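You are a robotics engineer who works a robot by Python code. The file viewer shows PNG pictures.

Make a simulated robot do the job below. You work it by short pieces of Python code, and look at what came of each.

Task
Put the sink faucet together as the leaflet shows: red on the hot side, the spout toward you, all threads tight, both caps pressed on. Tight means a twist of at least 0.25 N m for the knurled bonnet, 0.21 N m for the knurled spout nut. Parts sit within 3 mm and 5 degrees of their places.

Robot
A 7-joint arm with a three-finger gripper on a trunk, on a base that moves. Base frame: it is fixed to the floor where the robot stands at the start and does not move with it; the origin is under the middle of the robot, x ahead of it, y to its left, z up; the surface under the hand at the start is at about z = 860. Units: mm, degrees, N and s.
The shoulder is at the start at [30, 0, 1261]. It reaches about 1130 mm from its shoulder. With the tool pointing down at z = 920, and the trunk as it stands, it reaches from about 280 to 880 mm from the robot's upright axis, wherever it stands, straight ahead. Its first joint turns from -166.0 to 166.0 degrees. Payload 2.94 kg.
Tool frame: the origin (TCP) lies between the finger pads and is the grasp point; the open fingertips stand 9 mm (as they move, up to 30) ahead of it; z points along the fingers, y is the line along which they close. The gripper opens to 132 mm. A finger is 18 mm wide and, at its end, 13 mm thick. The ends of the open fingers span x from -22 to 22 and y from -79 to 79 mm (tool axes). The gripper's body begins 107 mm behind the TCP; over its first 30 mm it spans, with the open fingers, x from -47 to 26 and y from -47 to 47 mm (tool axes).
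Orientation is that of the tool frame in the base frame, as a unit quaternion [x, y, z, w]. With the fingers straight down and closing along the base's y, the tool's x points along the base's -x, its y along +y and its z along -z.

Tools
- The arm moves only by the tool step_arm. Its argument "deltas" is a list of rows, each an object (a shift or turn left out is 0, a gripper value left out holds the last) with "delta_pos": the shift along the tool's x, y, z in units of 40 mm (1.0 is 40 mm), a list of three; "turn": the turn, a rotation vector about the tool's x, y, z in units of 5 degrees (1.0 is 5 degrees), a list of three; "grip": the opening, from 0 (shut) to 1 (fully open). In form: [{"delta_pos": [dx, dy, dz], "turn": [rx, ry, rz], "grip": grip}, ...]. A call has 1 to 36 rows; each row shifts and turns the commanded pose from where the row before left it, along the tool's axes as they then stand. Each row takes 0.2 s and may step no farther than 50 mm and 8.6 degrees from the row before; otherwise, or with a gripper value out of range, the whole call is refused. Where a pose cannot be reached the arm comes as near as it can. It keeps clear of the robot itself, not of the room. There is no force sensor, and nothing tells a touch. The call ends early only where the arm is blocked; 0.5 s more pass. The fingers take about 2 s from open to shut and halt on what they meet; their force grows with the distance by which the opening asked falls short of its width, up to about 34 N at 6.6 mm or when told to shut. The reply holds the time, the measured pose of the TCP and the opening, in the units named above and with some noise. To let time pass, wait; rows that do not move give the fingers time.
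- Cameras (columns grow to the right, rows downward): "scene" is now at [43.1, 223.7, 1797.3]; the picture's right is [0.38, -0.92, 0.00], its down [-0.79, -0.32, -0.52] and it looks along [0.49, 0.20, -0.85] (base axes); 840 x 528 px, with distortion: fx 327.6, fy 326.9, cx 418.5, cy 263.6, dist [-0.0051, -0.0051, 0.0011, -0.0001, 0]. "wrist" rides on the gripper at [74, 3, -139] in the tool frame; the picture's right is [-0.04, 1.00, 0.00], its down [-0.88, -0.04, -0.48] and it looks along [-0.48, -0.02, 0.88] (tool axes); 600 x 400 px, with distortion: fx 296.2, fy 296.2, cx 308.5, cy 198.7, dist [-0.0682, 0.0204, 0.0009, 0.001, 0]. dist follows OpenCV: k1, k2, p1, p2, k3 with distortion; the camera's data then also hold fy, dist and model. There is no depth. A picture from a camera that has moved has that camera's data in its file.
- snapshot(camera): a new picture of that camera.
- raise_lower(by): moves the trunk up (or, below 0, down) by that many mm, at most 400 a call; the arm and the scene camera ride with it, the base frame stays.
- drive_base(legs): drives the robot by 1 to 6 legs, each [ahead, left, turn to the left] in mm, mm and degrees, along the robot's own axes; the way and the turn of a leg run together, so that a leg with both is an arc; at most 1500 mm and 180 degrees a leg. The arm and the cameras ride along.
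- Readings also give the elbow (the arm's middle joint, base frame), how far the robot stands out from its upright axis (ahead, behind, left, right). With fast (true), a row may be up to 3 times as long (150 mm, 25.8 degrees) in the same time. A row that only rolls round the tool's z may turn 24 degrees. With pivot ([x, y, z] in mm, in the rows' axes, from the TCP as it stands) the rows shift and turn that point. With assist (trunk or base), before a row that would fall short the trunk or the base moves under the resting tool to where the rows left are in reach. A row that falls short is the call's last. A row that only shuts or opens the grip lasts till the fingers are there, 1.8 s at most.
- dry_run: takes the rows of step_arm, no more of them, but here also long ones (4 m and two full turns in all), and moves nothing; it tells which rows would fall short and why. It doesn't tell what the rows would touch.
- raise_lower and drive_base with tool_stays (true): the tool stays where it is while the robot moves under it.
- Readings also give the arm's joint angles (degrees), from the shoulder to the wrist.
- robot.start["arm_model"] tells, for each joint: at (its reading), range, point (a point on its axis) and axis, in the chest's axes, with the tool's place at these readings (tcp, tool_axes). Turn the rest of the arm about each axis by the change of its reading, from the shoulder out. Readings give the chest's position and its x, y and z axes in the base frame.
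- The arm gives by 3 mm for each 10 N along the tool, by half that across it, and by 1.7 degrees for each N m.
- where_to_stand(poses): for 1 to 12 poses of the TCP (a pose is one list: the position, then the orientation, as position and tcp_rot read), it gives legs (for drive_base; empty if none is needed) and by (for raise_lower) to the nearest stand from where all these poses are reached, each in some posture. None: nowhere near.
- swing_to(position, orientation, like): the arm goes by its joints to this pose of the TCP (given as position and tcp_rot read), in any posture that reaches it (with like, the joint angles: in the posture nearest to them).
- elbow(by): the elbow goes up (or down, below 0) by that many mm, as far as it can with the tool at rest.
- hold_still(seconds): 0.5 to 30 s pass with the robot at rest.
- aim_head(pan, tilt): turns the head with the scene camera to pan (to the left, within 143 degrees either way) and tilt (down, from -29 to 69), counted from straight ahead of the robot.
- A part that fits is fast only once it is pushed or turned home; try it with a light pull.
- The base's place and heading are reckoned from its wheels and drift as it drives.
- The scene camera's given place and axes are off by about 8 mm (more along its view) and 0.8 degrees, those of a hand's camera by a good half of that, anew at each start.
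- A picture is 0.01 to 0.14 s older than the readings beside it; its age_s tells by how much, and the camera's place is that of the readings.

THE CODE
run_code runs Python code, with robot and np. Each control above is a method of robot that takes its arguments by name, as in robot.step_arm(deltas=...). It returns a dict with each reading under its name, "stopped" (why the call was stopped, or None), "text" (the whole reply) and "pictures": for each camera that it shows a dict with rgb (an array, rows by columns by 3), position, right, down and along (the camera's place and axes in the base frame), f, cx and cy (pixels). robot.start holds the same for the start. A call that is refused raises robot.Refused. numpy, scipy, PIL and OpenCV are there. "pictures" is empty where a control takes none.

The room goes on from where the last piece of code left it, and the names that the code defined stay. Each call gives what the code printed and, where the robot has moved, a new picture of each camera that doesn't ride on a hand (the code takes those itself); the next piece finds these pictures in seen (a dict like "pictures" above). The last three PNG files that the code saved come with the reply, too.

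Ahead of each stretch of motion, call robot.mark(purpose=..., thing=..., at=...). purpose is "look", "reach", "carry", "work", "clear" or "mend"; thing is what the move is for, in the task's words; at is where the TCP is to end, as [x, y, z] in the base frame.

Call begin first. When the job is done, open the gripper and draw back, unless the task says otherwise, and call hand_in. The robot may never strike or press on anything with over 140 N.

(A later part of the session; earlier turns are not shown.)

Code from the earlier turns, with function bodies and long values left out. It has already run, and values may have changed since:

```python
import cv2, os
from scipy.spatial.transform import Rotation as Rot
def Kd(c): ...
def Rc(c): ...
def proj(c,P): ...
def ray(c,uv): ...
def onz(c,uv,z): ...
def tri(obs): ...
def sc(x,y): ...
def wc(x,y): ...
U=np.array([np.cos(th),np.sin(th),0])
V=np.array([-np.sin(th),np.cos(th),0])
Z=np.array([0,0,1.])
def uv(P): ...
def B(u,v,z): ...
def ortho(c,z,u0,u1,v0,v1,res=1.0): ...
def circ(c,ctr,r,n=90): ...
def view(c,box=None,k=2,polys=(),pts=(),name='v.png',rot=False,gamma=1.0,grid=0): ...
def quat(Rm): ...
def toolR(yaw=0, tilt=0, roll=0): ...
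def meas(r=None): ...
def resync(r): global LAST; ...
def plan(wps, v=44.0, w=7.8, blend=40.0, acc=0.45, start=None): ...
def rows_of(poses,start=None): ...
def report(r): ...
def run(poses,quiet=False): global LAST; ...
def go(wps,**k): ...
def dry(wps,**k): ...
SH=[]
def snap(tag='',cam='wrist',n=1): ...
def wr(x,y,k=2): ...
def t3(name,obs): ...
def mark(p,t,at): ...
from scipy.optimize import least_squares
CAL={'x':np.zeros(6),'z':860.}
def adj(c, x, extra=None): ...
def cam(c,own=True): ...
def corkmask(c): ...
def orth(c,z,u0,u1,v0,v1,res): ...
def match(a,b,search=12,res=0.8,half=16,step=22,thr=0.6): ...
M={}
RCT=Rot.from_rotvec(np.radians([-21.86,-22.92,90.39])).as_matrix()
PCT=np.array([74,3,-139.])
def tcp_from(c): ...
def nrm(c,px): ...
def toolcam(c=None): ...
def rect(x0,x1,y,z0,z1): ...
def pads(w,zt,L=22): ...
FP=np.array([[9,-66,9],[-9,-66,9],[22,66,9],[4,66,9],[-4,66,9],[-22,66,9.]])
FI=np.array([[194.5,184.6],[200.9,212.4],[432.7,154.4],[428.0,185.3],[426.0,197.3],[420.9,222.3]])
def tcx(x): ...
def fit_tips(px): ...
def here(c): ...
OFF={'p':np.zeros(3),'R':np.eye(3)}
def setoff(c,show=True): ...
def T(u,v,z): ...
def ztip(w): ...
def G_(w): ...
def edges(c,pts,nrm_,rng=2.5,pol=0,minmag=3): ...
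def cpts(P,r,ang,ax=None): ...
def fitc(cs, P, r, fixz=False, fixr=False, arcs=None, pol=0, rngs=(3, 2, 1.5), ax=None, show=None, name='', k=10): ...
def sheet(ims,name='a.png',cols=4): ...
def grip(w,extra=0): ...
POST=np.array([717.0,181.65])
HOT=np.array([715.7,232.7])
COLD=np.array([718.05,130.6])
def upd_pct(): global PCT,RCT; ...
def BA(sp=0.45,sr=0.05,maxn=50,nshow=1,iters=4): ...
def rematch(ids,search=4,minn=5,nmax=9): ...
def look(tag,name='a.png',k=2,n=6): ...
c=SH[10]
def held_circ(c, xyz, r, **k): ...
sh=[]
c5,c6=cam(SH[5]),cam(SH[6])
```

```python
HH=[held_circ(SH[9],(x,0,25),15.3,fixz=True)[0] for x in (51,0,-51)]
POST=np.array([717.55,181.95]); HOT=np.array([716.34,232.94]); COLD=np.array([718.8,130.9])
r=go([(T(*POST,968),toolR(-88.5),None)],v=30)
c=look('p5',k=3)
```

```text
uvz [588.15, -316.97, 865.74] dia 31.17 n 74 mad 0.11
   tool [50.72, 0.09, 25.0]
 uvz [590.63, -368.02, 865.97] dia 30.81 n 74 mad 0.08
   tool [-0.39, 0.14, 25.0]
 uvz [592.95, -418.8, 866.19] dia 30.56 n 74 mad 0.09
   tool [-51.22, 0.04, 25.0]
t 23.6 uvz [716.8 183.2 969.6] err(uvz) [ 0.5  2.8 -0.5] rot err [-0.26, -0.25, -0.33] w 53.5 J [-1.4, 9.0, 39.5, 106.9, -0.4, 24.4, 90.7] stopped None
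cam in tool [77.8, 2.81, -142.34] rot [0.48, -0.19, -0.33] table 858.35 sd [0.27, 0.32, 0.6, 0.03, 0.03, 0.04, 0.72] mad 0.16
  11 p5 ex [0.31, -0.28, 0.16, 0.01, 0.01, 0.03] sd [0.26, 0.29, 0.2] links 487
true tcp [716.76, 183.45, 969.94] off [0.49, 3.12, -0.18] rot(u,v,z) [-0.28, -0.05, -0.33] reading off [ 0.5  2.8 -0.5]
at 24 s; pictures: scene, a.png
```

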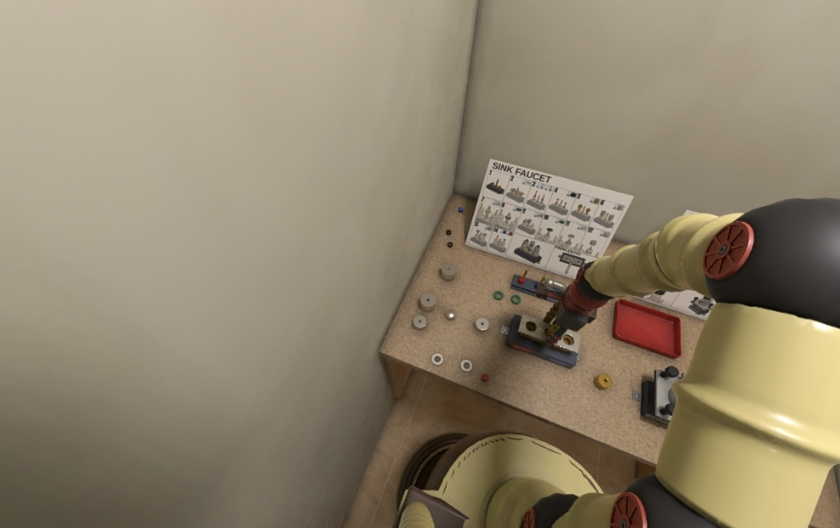

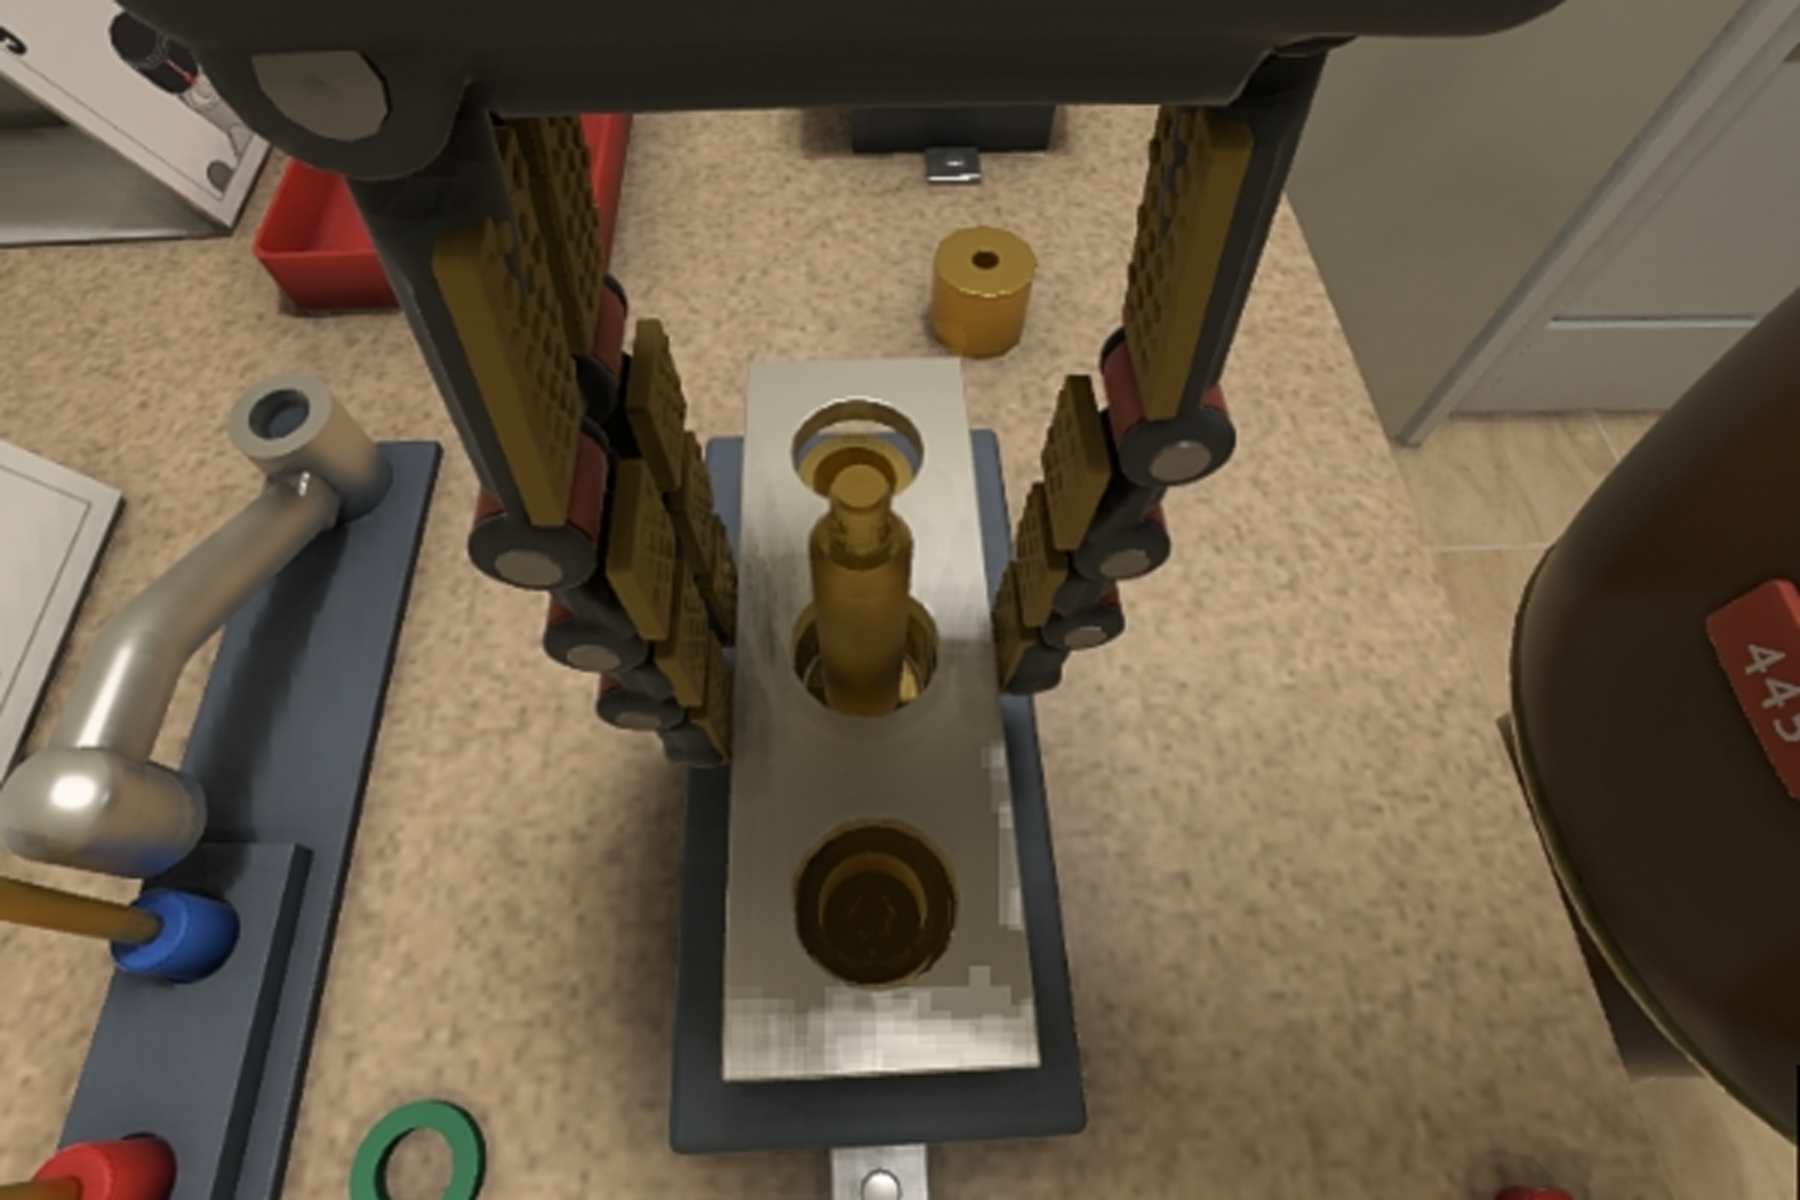

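```python
c5,c6,c11=cam(SH[5]),cam(SH[6]),cam(SH[11]); sh=[]
fitc([c5,c6,c11],B(*POST,1001),4,name='post top',rngs=(1.5,1,1),show=sh)
for a,b in [((800,905),(311,783)),((1135,786),(501,580))]: t3('brass corner',[(c5,wr(*a,3)),(c6,wr(*b))])
for a,b in [((752,1007),None),((1221,830),(568,578)),((1121,643),(465,485)),((693,782),(204,738))]:
    if b: t3('block corner',[(c5,wr(*a,3)),(c6,wr(*b))])
def zview(c,P,h=30,k=10,polys=(),gamma=.8):
    q=proj(c,P); return view(c,(q[0]-h,q[1]-h,q[0]+h,q[1]+h),k,polys,name=None,gamma=gamma)[::-1,::-1]
def C(c,u,v,z,d): return proj(c,cpts(B(u,v,z),d/2,np.linspace(0,2*np.pi,60)))
ims=[]
for c in (c5,c6,c11):
    ims.append(zview(c,B(*POST,955),45,7,[C(c,*POST,1001,8),C(c,*POST,988,16),C(c,*POST,922,26),C(c,*POST,914,26),C(c,*COLD,914,29),C(c,*COLD,932.2,29)]))
sheet(ims,'a.png'); sheet(sh,'b.png')
```

```text
post top uvz [717.65, 182.13, 1000.86] dia 7.9 n 215 mad 0.11
brass corner [699.7 248.4 901.2] [array([0. , 0.2]), array([-0.1, -0.2])]
brass corner [701.5 115.1 908.1] [array([-0. , -0.1]), array([0., 0.])]
block corner [676.4  88.4 901.7] [array([-0.1, -0.2]), array([0.1, 0.2])]
block corner [762.   89.6 896.3] [array([-0.1, -0.5]), array([0.3, 0.4])]
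block corner [757.4 276.1 897.8] [array([-0. , -0.1]), array([0.1, 0.1])]
at 24 s; pictures: a.png, b.png
```

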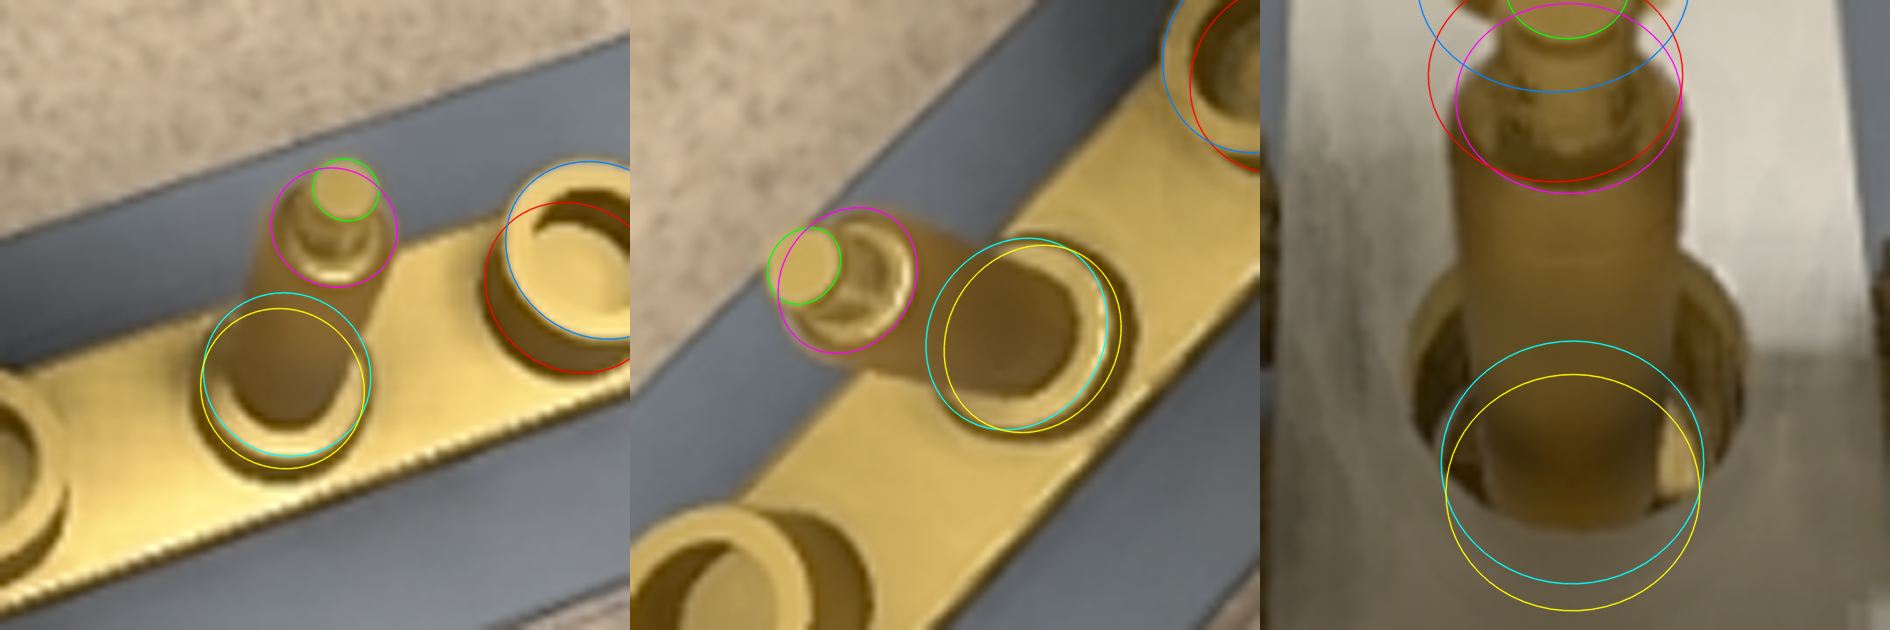

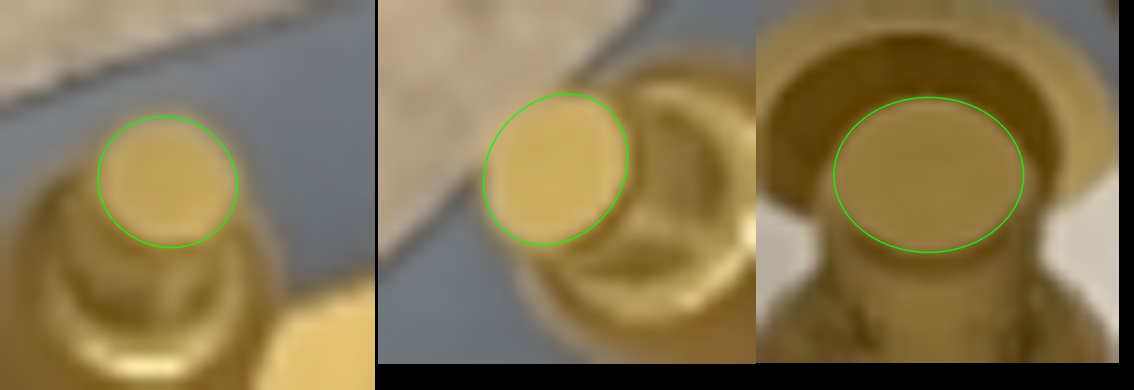

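```python
def fitz(cs,uv0,z,d,arcs,free=(),rng=2,pol=0):
    # height of a circle with known axis
    r=d/2
    for rg in (rng,1.5,1.2):
        obs=[]
        for c,ar in zip(cs,arcs):
            ang=np.radians(np.concatenate([np.arange(a,b,4.) for a,b in ar])); P=B(*uv0,z)
            p=proj(c,cpts(P,r,ang)); t=proj(c,cpts(P,r,ang+0.01))-p; t/=np.linalg.norm(t,axis=1)[:,None]
            nn=np.c_[t[:,1],-t[:,0]]; nn*=np.sign(((p-proj(c,P))*nn).sum(1))[:,None]
            e,ok=edges(c,p,nn,rg,pol); obs.append((c,ang[ok],e[ok],nn[ok]))
        r0=r
        s=least_squares(lambda x:np.concatenate([((proj(c,cpts(B(*uv0,x[0]),x[1],a))-e)*nn).sum(1) for c,a,e,nn in obs]+[[(x[1]-r0)*(0.001 if 'r' in free else 100)]]),[z,r],loss='soft_l1',f_scale=.25); z,r=s.x
    print('z',round(z,2),'dia',round(2*r,2),'mad',np.median(np.abs(s.fun)).round(2),len(s.fun)); return z
fitz([c6],HOT,910,29,[[(200,320)]],pol=1); fitz([c5],COLD,910,29,[[(100,200)]],pol=1); fitz([c5,c6],POST,910,29,[[(120,230)],[(180,300)]],pol=1)
POST=np.array([717.62,182.05])
r=go([(T(717.5,182.3,964),toolR(-88.35),None),(T(717.5,182.3,950),None,None)],v=7)
c=look('p6',k=3)
```

```text
z 909.31 dia 29.0 mad 0.09 31
z 908.38 dia 29.0 mad 0.04 26
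z 909.44 dia 29.0 mad 0.14 59
t 25.1 uvz [719.5 182.4 949.1] err(uvz) [ 2.5  3.3 -1.1] rot err [-0.36, 0.06, -0.17] w 54.1 J [-1.2, 11.4, 40.6, 105.6, -0.4, 22.6, 90.2] stopped None
cam in tool [77.83, 2.8, -142.28] rot [0.46, -0.18, -0.33] table 858.28 sd [0.26, 0.32, 0.58, 0.03, 0.03, 0.04, 0.69] mad 0.15
  12 p6 ex [0.12, -0.28, -0.26, -0.04, -0.01, 0.02] sd [0.23, 0.25, 0.18] links 606
true tcp [718.14, 182.37, 948.87] off [1.13, 3.18, -1.3] rot(u,v,z) [-0.31, 0.26, -0.16] reading off [ 2.5  3.3 -1.1]
at 25 s; pictures: scene, a.png
```

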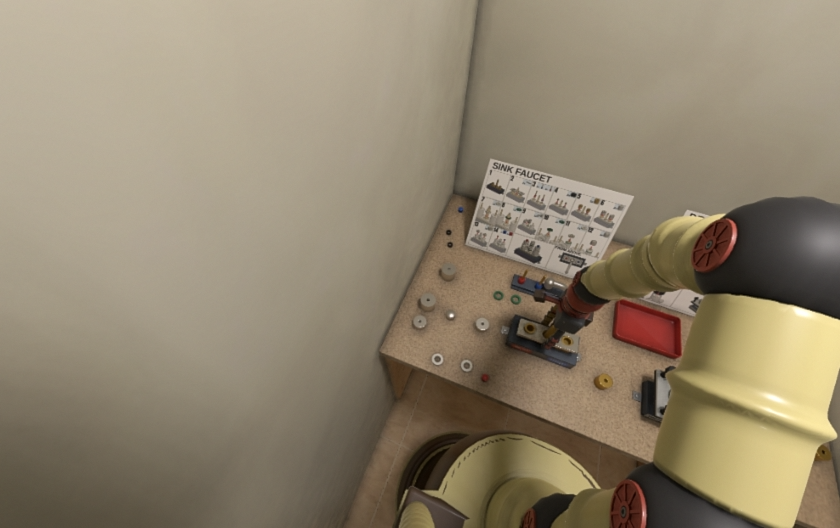

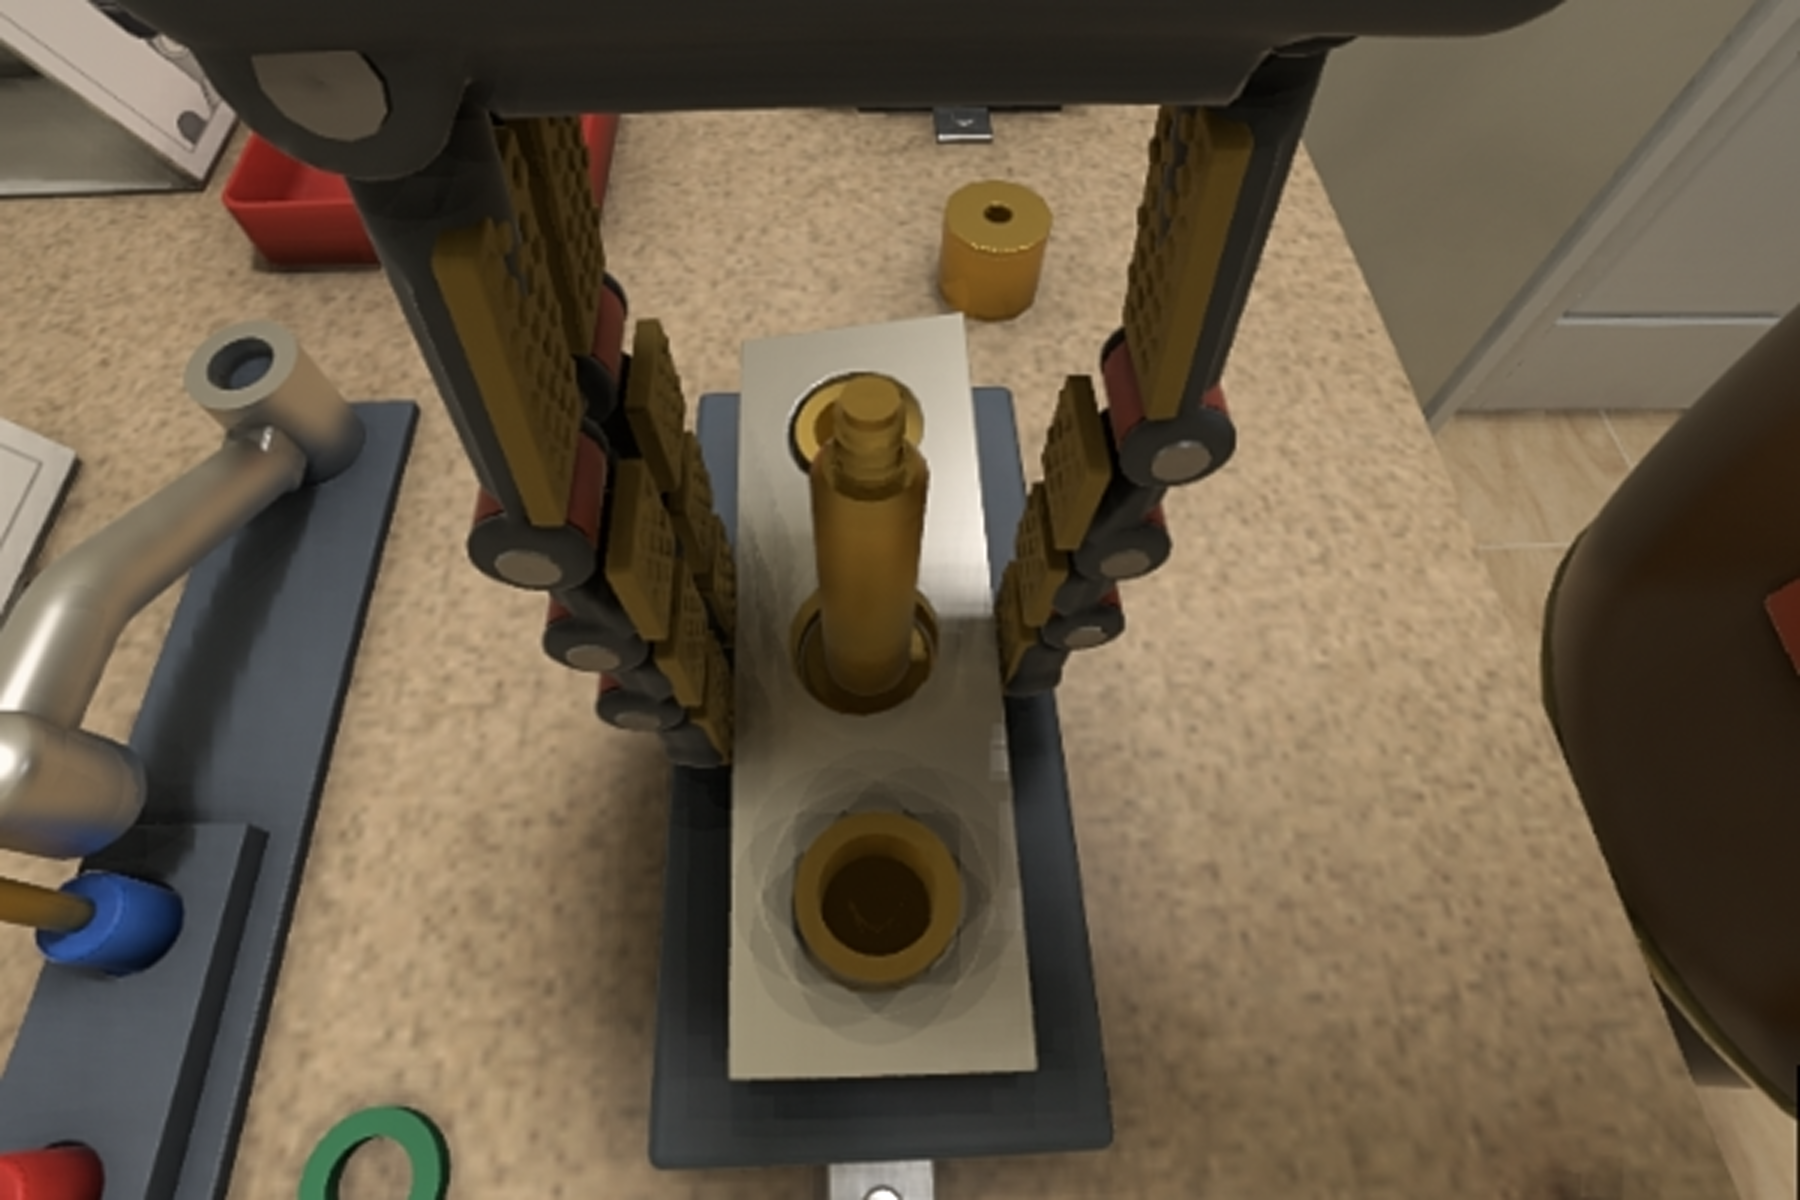

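```python
c12=cam(SH[12])
def platepose(c,px):
    L,W=158.0,53.4
    obj=np.array([[W/2,-L/2,0],[-W/2,-L/2,0],[-W/2,L/2,0],[W/2,L/2,0]])@np.array([U,V,Z])
    f=lambda x:(proj(c,x[:3]+Rot.from_rotvec(x[3:]).apply(obj))-px).ravel()
    s=least_squares(f,np.r_[B(*POST,930),0,0,0]); print(uv(s.x[:3]),np.degrees(uv(s.x[3:])),s.fun)
    R=Rot.from_rotvec(s.x[3:]); print([uv(s.x[:3]+R.apply(V*k)) for k in(51,-51)])
    return s.x[:3],R
platepose(c11,np.array([wr(*a,3) for a in [(750,362),(961,358),(1040,1066),(722,1081)]]))
P,R=platepose(c12,np.array([wr(*a,3) for a in [(742,343),(963,313),(1037,1070),(729,1080)]]))
sheet([zview(c12,B(*COLD,932),35,12,[C(c12,*COLD,932.2,29)]),zview(c12,B(*HOT,932),35,12,[C(c12,*HOT,932.2,29)])],'a.png')
sheet([zview(c12,B(*COLD,932),35,12),zview(c12,B(*HOT,932),35,12)],'b.png')
```

```text
[716.7 183.8 946.1] [-0.1 -0.4  1. ] [ 0.6 -0.1 -0.5 -0.1 -0.1 -0.2 -0.   0.3]
[array([715.8, 234.8, 946. ]), array([717.6, 132.8, 946.2])]
[718.7 183.3 929.1] [-5.9  9.5  1.1] [ 0.2 -0.  -0.1 -0.  -0.1 -0.2  0.   0.2]
[array([717.2, 234.1, 924. ]), array([720.1, 132.6, 934.3])]
at 25 s; pictures: a.png, b.png
```

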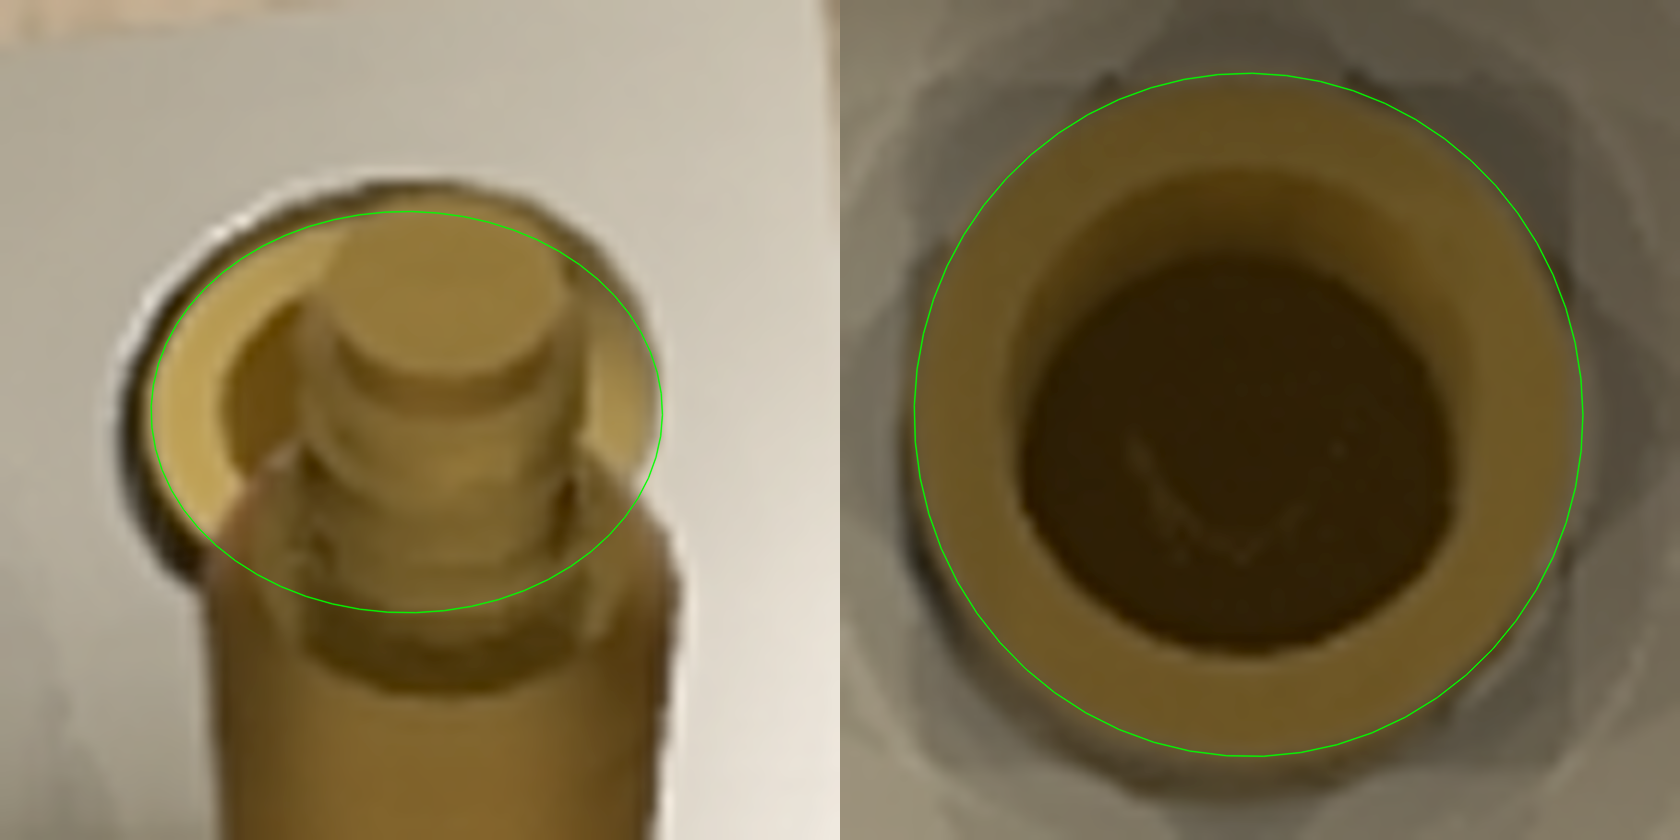

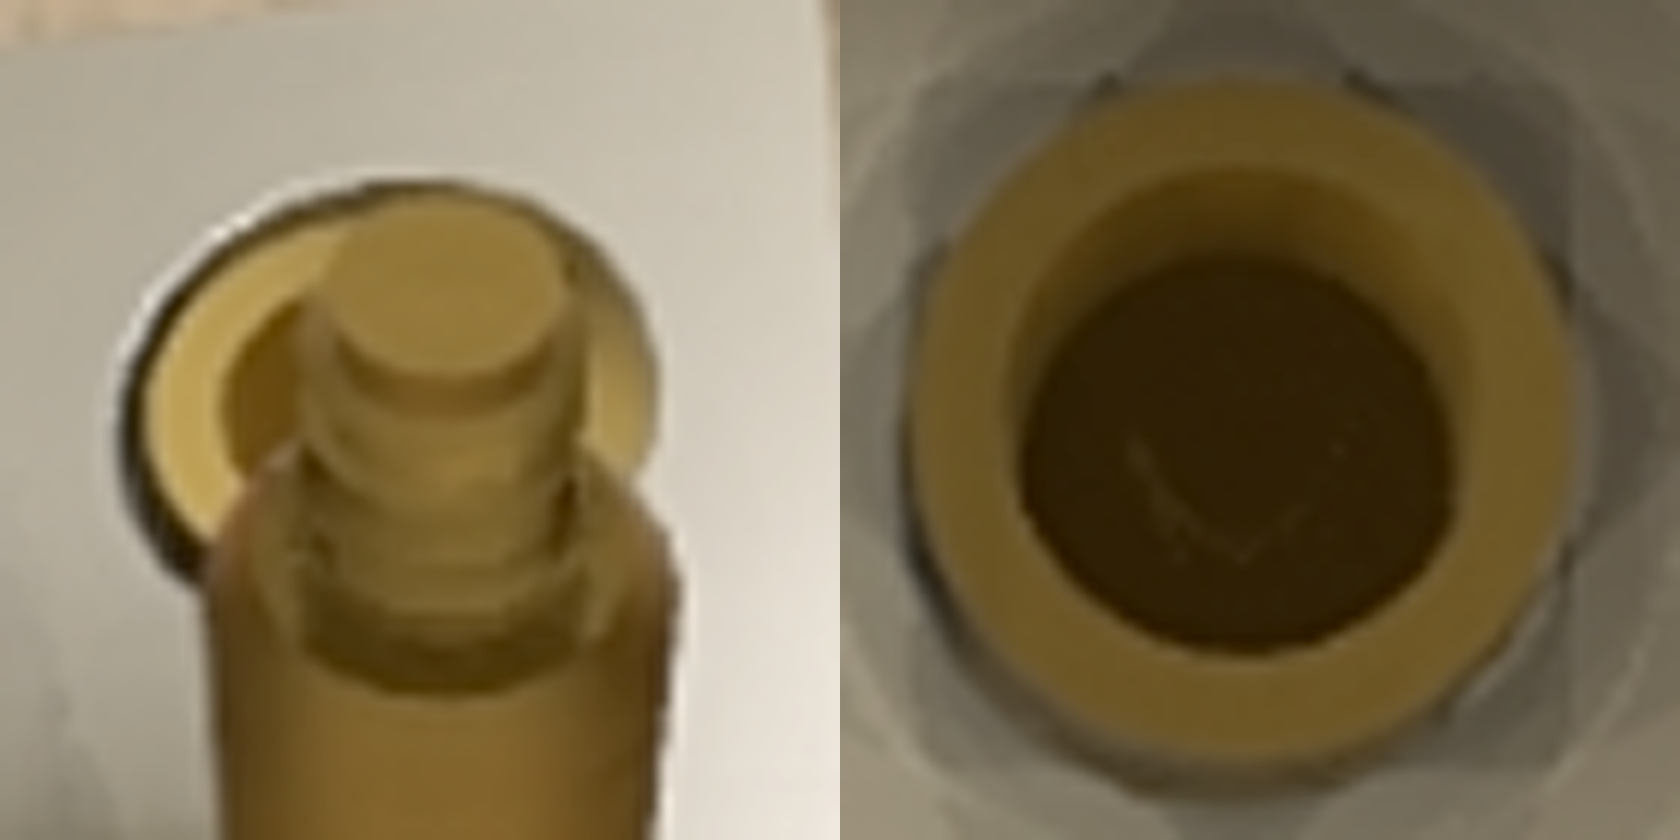

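```python
mark('mend','deck plate',B(716.8,182,949))
r=go([(T(716.7,181.9,949.5),toolR(-88.7),None)],v=2)
r=grip(58)
c=look('p7',k=3)
```

```text
t 25.6 uvz [717.1 182.4 951.6] err(uvz) [1.6 3.7 0.8] rot err [-0.26, 0.01, -0.23] w 54.1 J [-1.2, 11.0, 40.6, 105.9, -0.3, 22.3, 90.5] stopped None
t 27.4 uvz [715.9 180.6 951.9] err(uvz) [0.3 1.8 1.1] rot err [-0.3, 0.16, -0.23] w 57.0 J [-1.1, 10.9, 40.6, 106.0, -0.4, 22.3, 90.4] stopped None
cam in tool [77.93, 2.67, -142.32] rot [0.45, -0.16, -0.33] table 858.44 sd [0.25, 0.32, 0.57, 0.02, 0.03, 0.04, 0.67] mad 0.14
  13 p7 ex [-0.07, 0.16, -0.18, 0.01, -0.12, 0.03] sd [0.2, 0.22, 0.17] links 865
true tcp [715.87, 180.96, 950.76] off [0.29, 2.24, -0.04] rot(u,v,z) [-0.24, 0.11, -0.16] reading off [0.3 1.8 1.1]
at 27 s; pictures: scene, a.png
```

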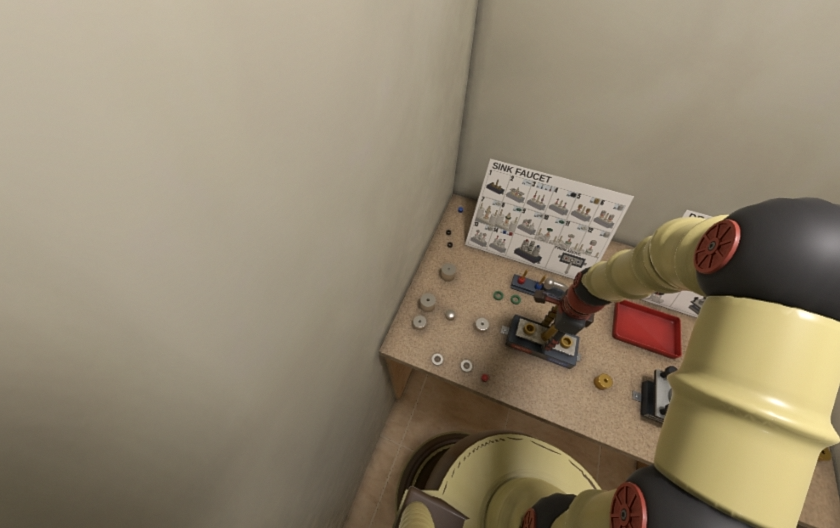

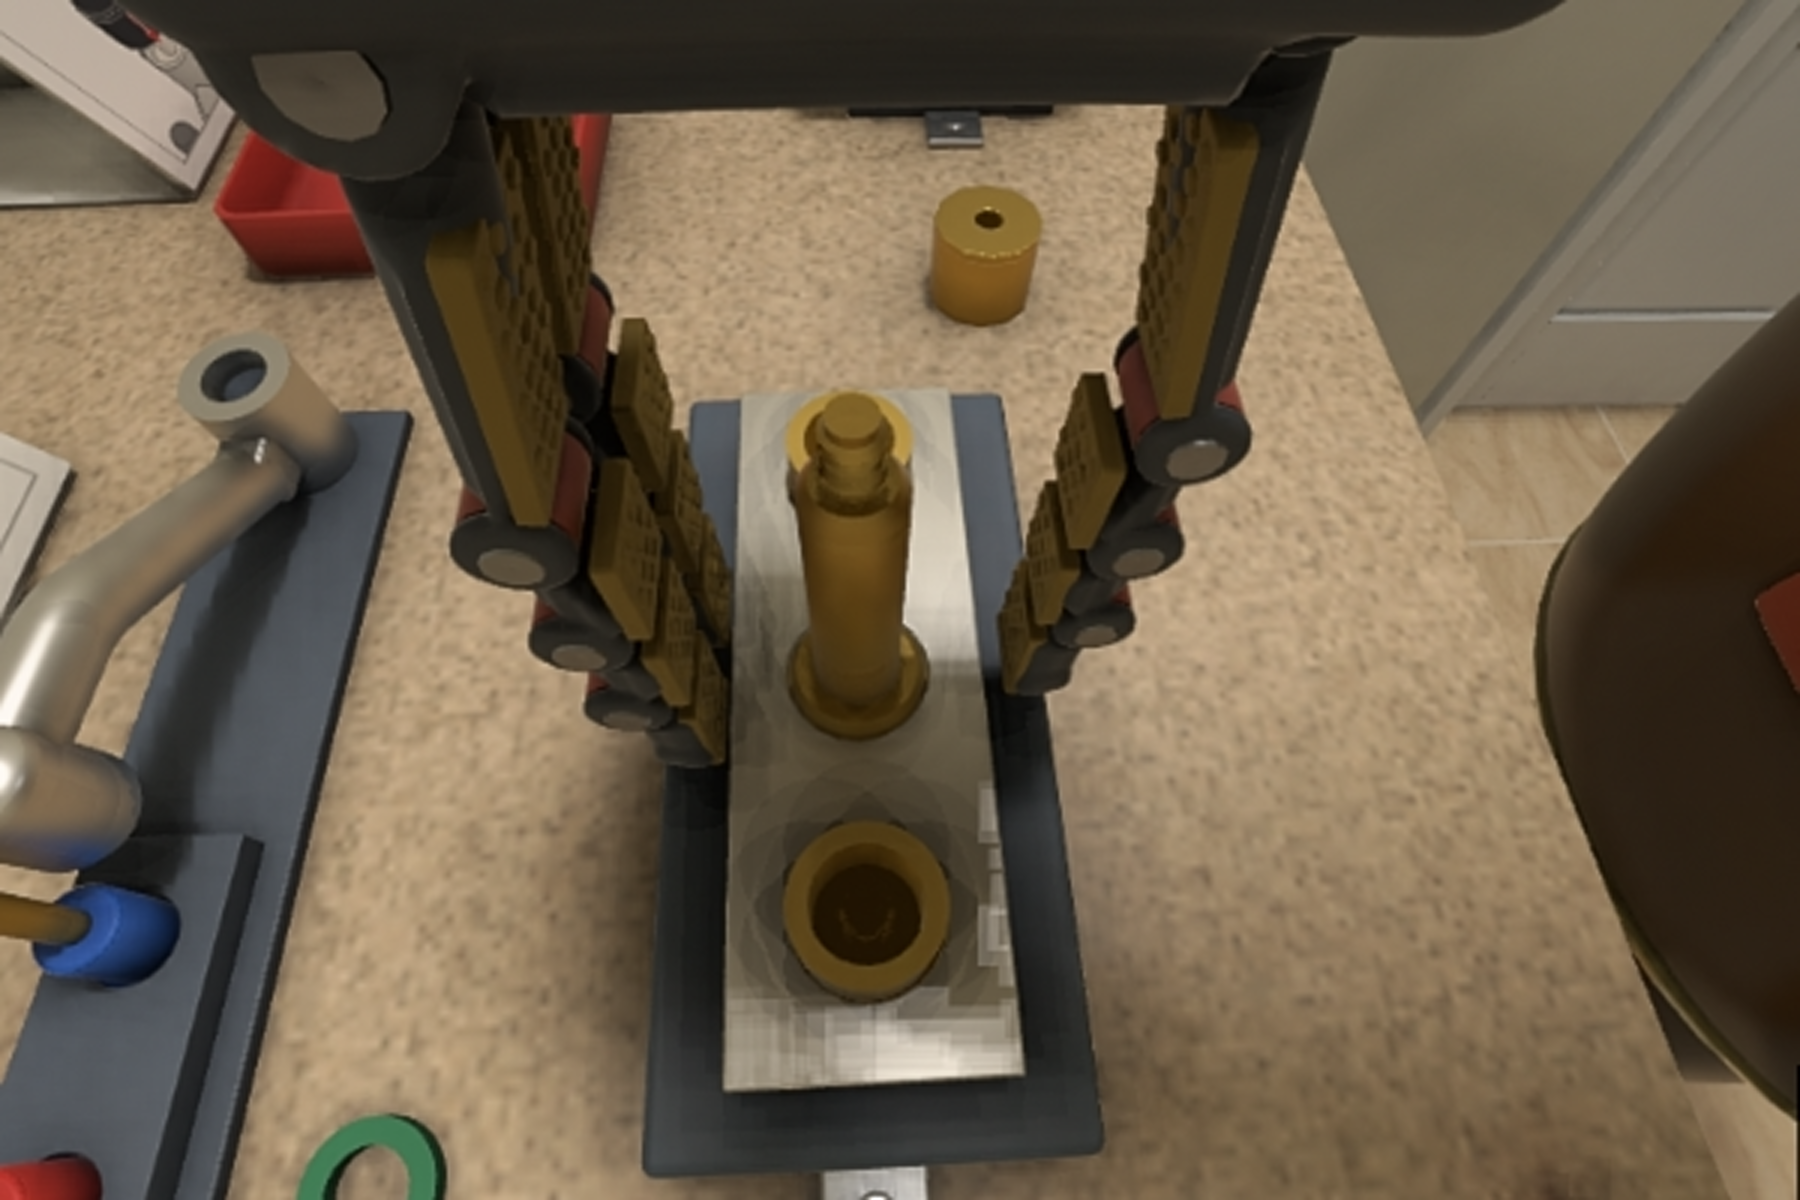

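```python
c13=cam(SH[13])
platepose(c13,np.array([wr(*a,3) for a in [(741,394),(948,390),(1024,1074),(724,1090)]]))
c4,c5,c6,c10,c11=[cam(SH[i]) for i in (4,5,6,10,11)]
rt=t3('red stem top',[(c4,wr(856,1011,3)),(c5,wr(583,455,3)),(c10,wr(89,796))])
bt=t3('blue stem top',[(c4,wr(993,1001,3)),(c5,wr(712,422,3)),(c6,wr(98,480)),(c10,wr(133,634))])
t3('hub top',[(c4,wr(1320,1019,3)),(c5,wr(1024,397,3)),(c10,wr(261,364)),(c11,wr(280,414,3))])
t3('rack lower corner',[(c4,wr(1362,1122,3)),(c5,wr(1068,480,3)),(c11,wr(438,443,3))])
t3('rack upper corner',[(c4,wr(1045,1122,3)),(c5,wr(795,535,3)),(c11,wr(297,844,3)),(c13,wr(245,835,3))])
fitc([c5,c13,c11],B(*HOT,932),14.5,name='hot',arcs=[None,None,[(0,1)]],rngs=(2,1.5,1))
fitz([c6,c13,c5],HOT,918,20.7,[[(40,130)],[(200,340)],[(-50,50)]])
ims=[zview(c,B(893,240,895),50,6) for c in (c4,c5,c6,c10,c11,c13)]
sheet(ims,'a.png',3)
```

```text
[717.7 182.8 916.7] [-0.3 -1.1  1.6] [-0.  -0.  -0.   0.   0.   0.1  0.  -0.1]
[array([716.2, 233.8, 916.4]), array([719.1, 131.8, 917. ])]
red stem top [891.3 286.  943.6] [array([-0.4,  0.3]), array([0.2, 0. ]), array([-0.6, -0.3])]
blue stem top [892.5 231.5 943.3] [array([-0.1, -0.1]), array([0.5, 0.1]), array([0.1, 0.7]), array([-1.4, -0.1])]
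hub top [896.6  81.3 902.5] [array([-0.7, -0.2]), array([ 0.4, -0.1]), array([0.4, 0.2]), array([-0.2, -0.4])]
rack lower corner [868.   61.7 862.9] [array([-0.5,  0.1]), array([ 0.3, -0.3]), array([ 0.2, -0.1])]
rack upper corner [874.8 205.3 869. ] [array([-0.2, -0. ]), array([0.2, 0.3]), array([-0. ,  0.1]), array([-0.5, -0.3])]
hot uvz [716.59, 233.16, 932.0] dia 29.18 n 141 mad 0.1
z 915.07 dia 20.7 mad 0.2 83
at 27 s; pictures: a.png
```

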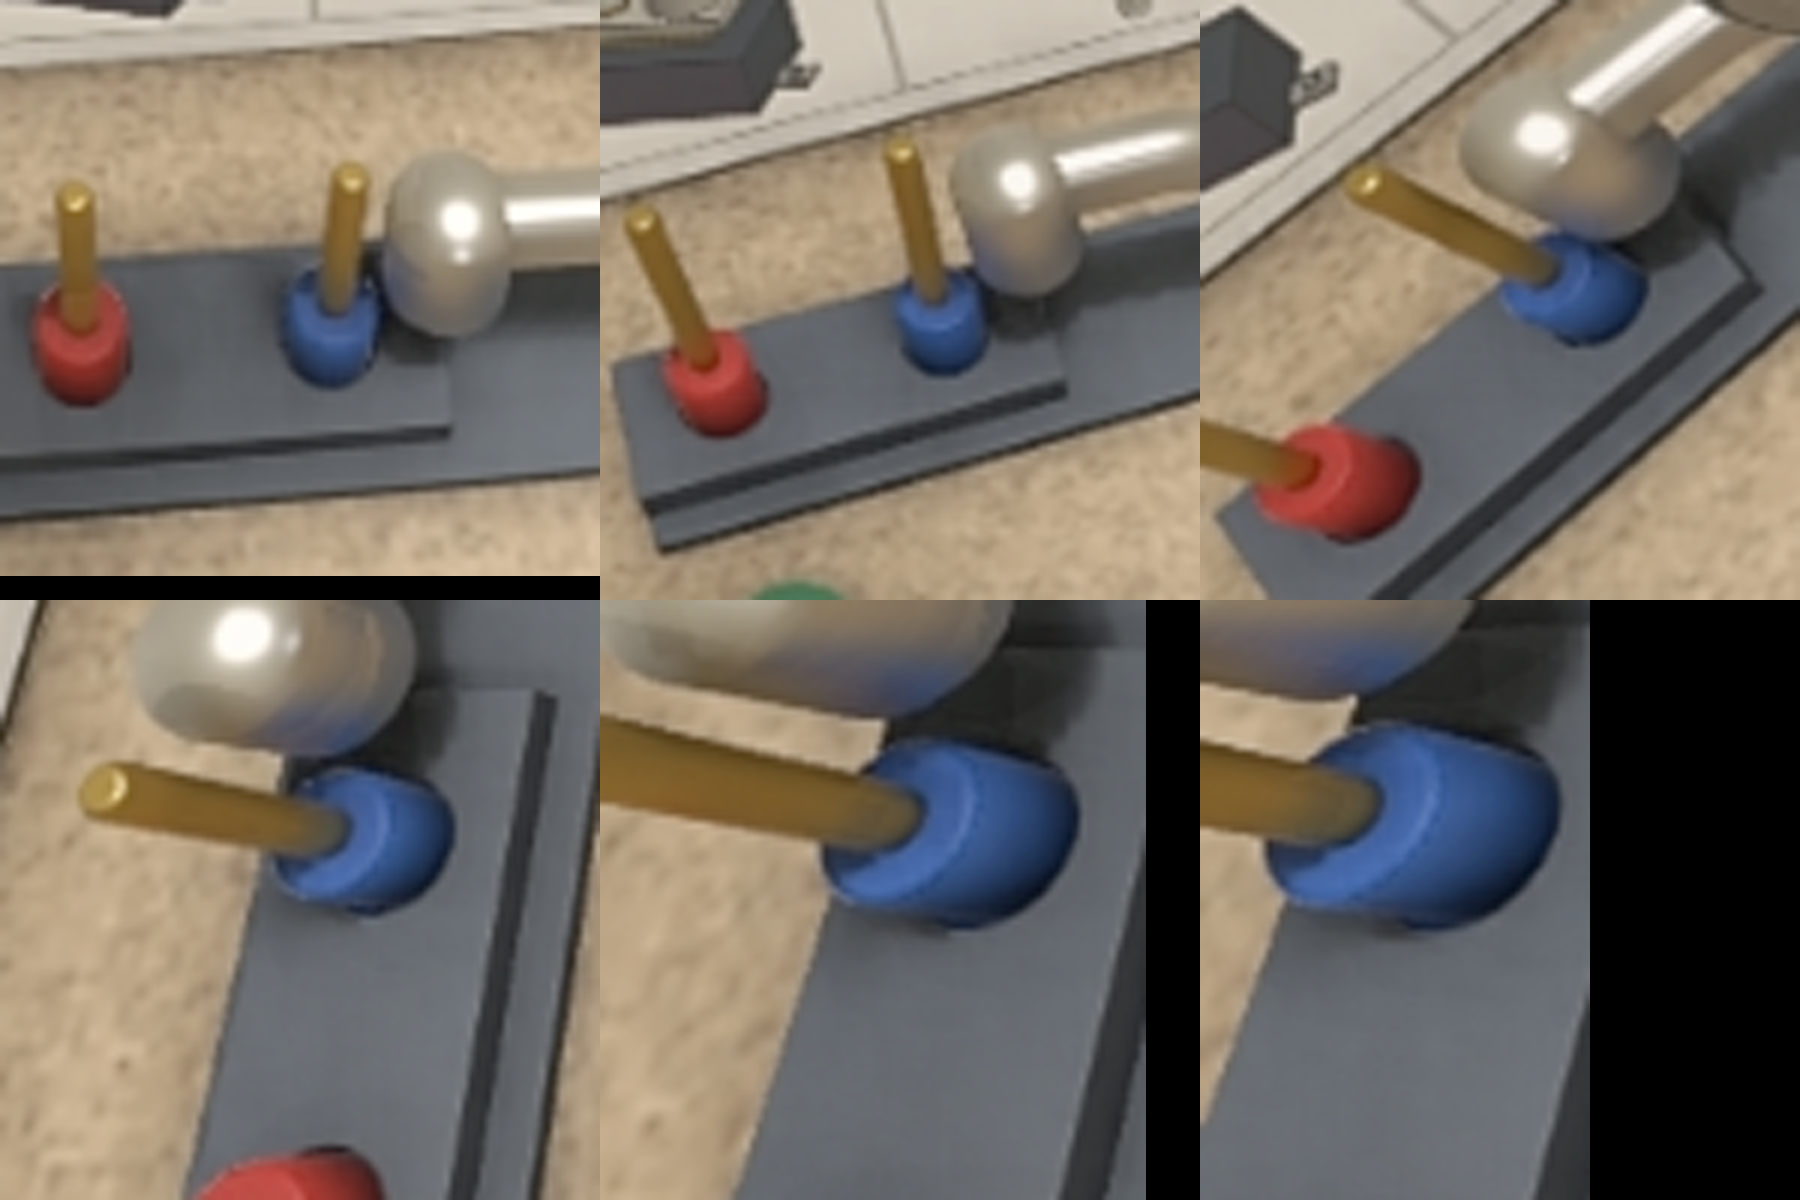

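```python
A72=np.linspace(0,2*np.pi,96,endpoint=False)
def solid(ctr,rings,R=None):
    e1,e2,e3=(U,V,Z) if R is None else R.T
    return np.vstack([cpts(ctr+e3*z,r,A72,(e1,e2)) for z,r in rings])
def hull(c,P):
    p=proj(c,P).astype(np.float32); h=cv2.convexHull(p)[:,0].astype(float); return np.vstack([h,h[:1]])
def fitsil(cs,model,x0,sig=None,pol=0,rngs=(3,2,1.5,1.2),show=None,name='',sel=None,minmag=3,ret=False):
    x=np.array(x0,float); x00=x.copy(); sig=np.array(sig if sig is not None else [50]*len(x),float)
    for rg in rngs:
        obs=[]
        for n,c in enumerate(cs):
            h=hull(c,model(x)); d=np.r_[0,np.cumsum(np.linalg.norm(np.diff(h,axis=0),axis=1))]; s_=np.arange(0,d[-1],1.0)
            ip=lambda s:np.c_[np.interp(s%d[-1],d,h[:,0]),np.interp(s%d[-1],d,h[:,1])]
            p=ip(s_); t=ip(s_+.5)-ip(s_-.5); t/=np.linalg.norm(t,axis=1)[:,None]; nn=np.c_[t[:,1],-t[:,0]]; nn*=np.sign(((p-h.mean(0))*nn).sum(1))[:,None]
            e,ok=edges(c,p,nn,rg,pol,minmag)
            if sel is not None: ok&=sel(n,p,nn)
            obs.append((c,e[ok],nn[ok]))
        def f(x):
            P=model(x); return np.concatenate([(proj(c,P)@nn.T).max(0)-(e*nn).sum(1) for c,e,nn in obs]+[(x-x00)/sig])
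        s=least_squares(f,x,loss='cauchy',f_scale=0.3,diff_step=None,x_scale=1); x=s.x
    print(name,np.round(x,2).tolist(),'n',len(s.fun),'mad',np.median(np.abs(s.fun)).round(2))
    if show is not None:
        for c,e,nn in obs:
            h=hull(c,model(x)); ctr=(h.max(0)+h.min(0))/2; hh=np.abs(h-ctr).max()+8
            show.append(view(c,(ctr[0]-hh,ctr[1]-hh,ctr[0]+hh,ctr[1]+hh),max(2,int(200/hh)),[h],name=None,gamma=.8)[::-1,::-1])
    return x
cyl=lambda x:solid(B(x[0],x[1],0),[(x[2],x[4]/2),(x[3],x[4]/2)])
sh=[]
xr=fitsil([c4,c5,c6],cyl,[891.3,286,869,887,19],pol=(-1,.5,.5),show=sh,name='red body')
xb=fitsil([c4,c5,c6,c10,c11,c13],cyl,[892.5,231.5,869,887,19],pol=(.7,0,-.7),show=sh,name='blue body')
caps=lambda x:solid(B(x[0],x[1],0),[(x[2]+3,x[4]/2),(x[2],x[4]/2-3)]+[(x[3]-x[4]/2*(1-np.sin(a)),x[4]/2*np.cos(a)) for a in np.linspace(0,1.5,8)])
xh=fitsil([c4,c5,c6,c10,c11],caps,[894,212,888,930,25],show=sh,name='spout head',rngs=(5,4,3,2))
xs=fitsil([c4,c5,c6,c10],cyl,[892.5,231.5,890,943,7],sig=[50,50,.01,50,50],pol=(0,0,1),show=sh,name='blue stem')
sheet(sh,'a.png',5)
```

```text
red body [890.67, 286.45, 873.35, 891.24, 18.99] n 175 mad 0.17
blue body [891.53, 231.2, 874.25, 891.83, 18.66] n 340 mad 0.25
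spout head [895.72, 209.68, 897.38, 922.95, 32.99] n 418 mad 0.55
blue stem [891.54, 231.31, 890.0, 944.96, 7.68] n 287 mad 0.11
at 27 s; pictures: a.png
```

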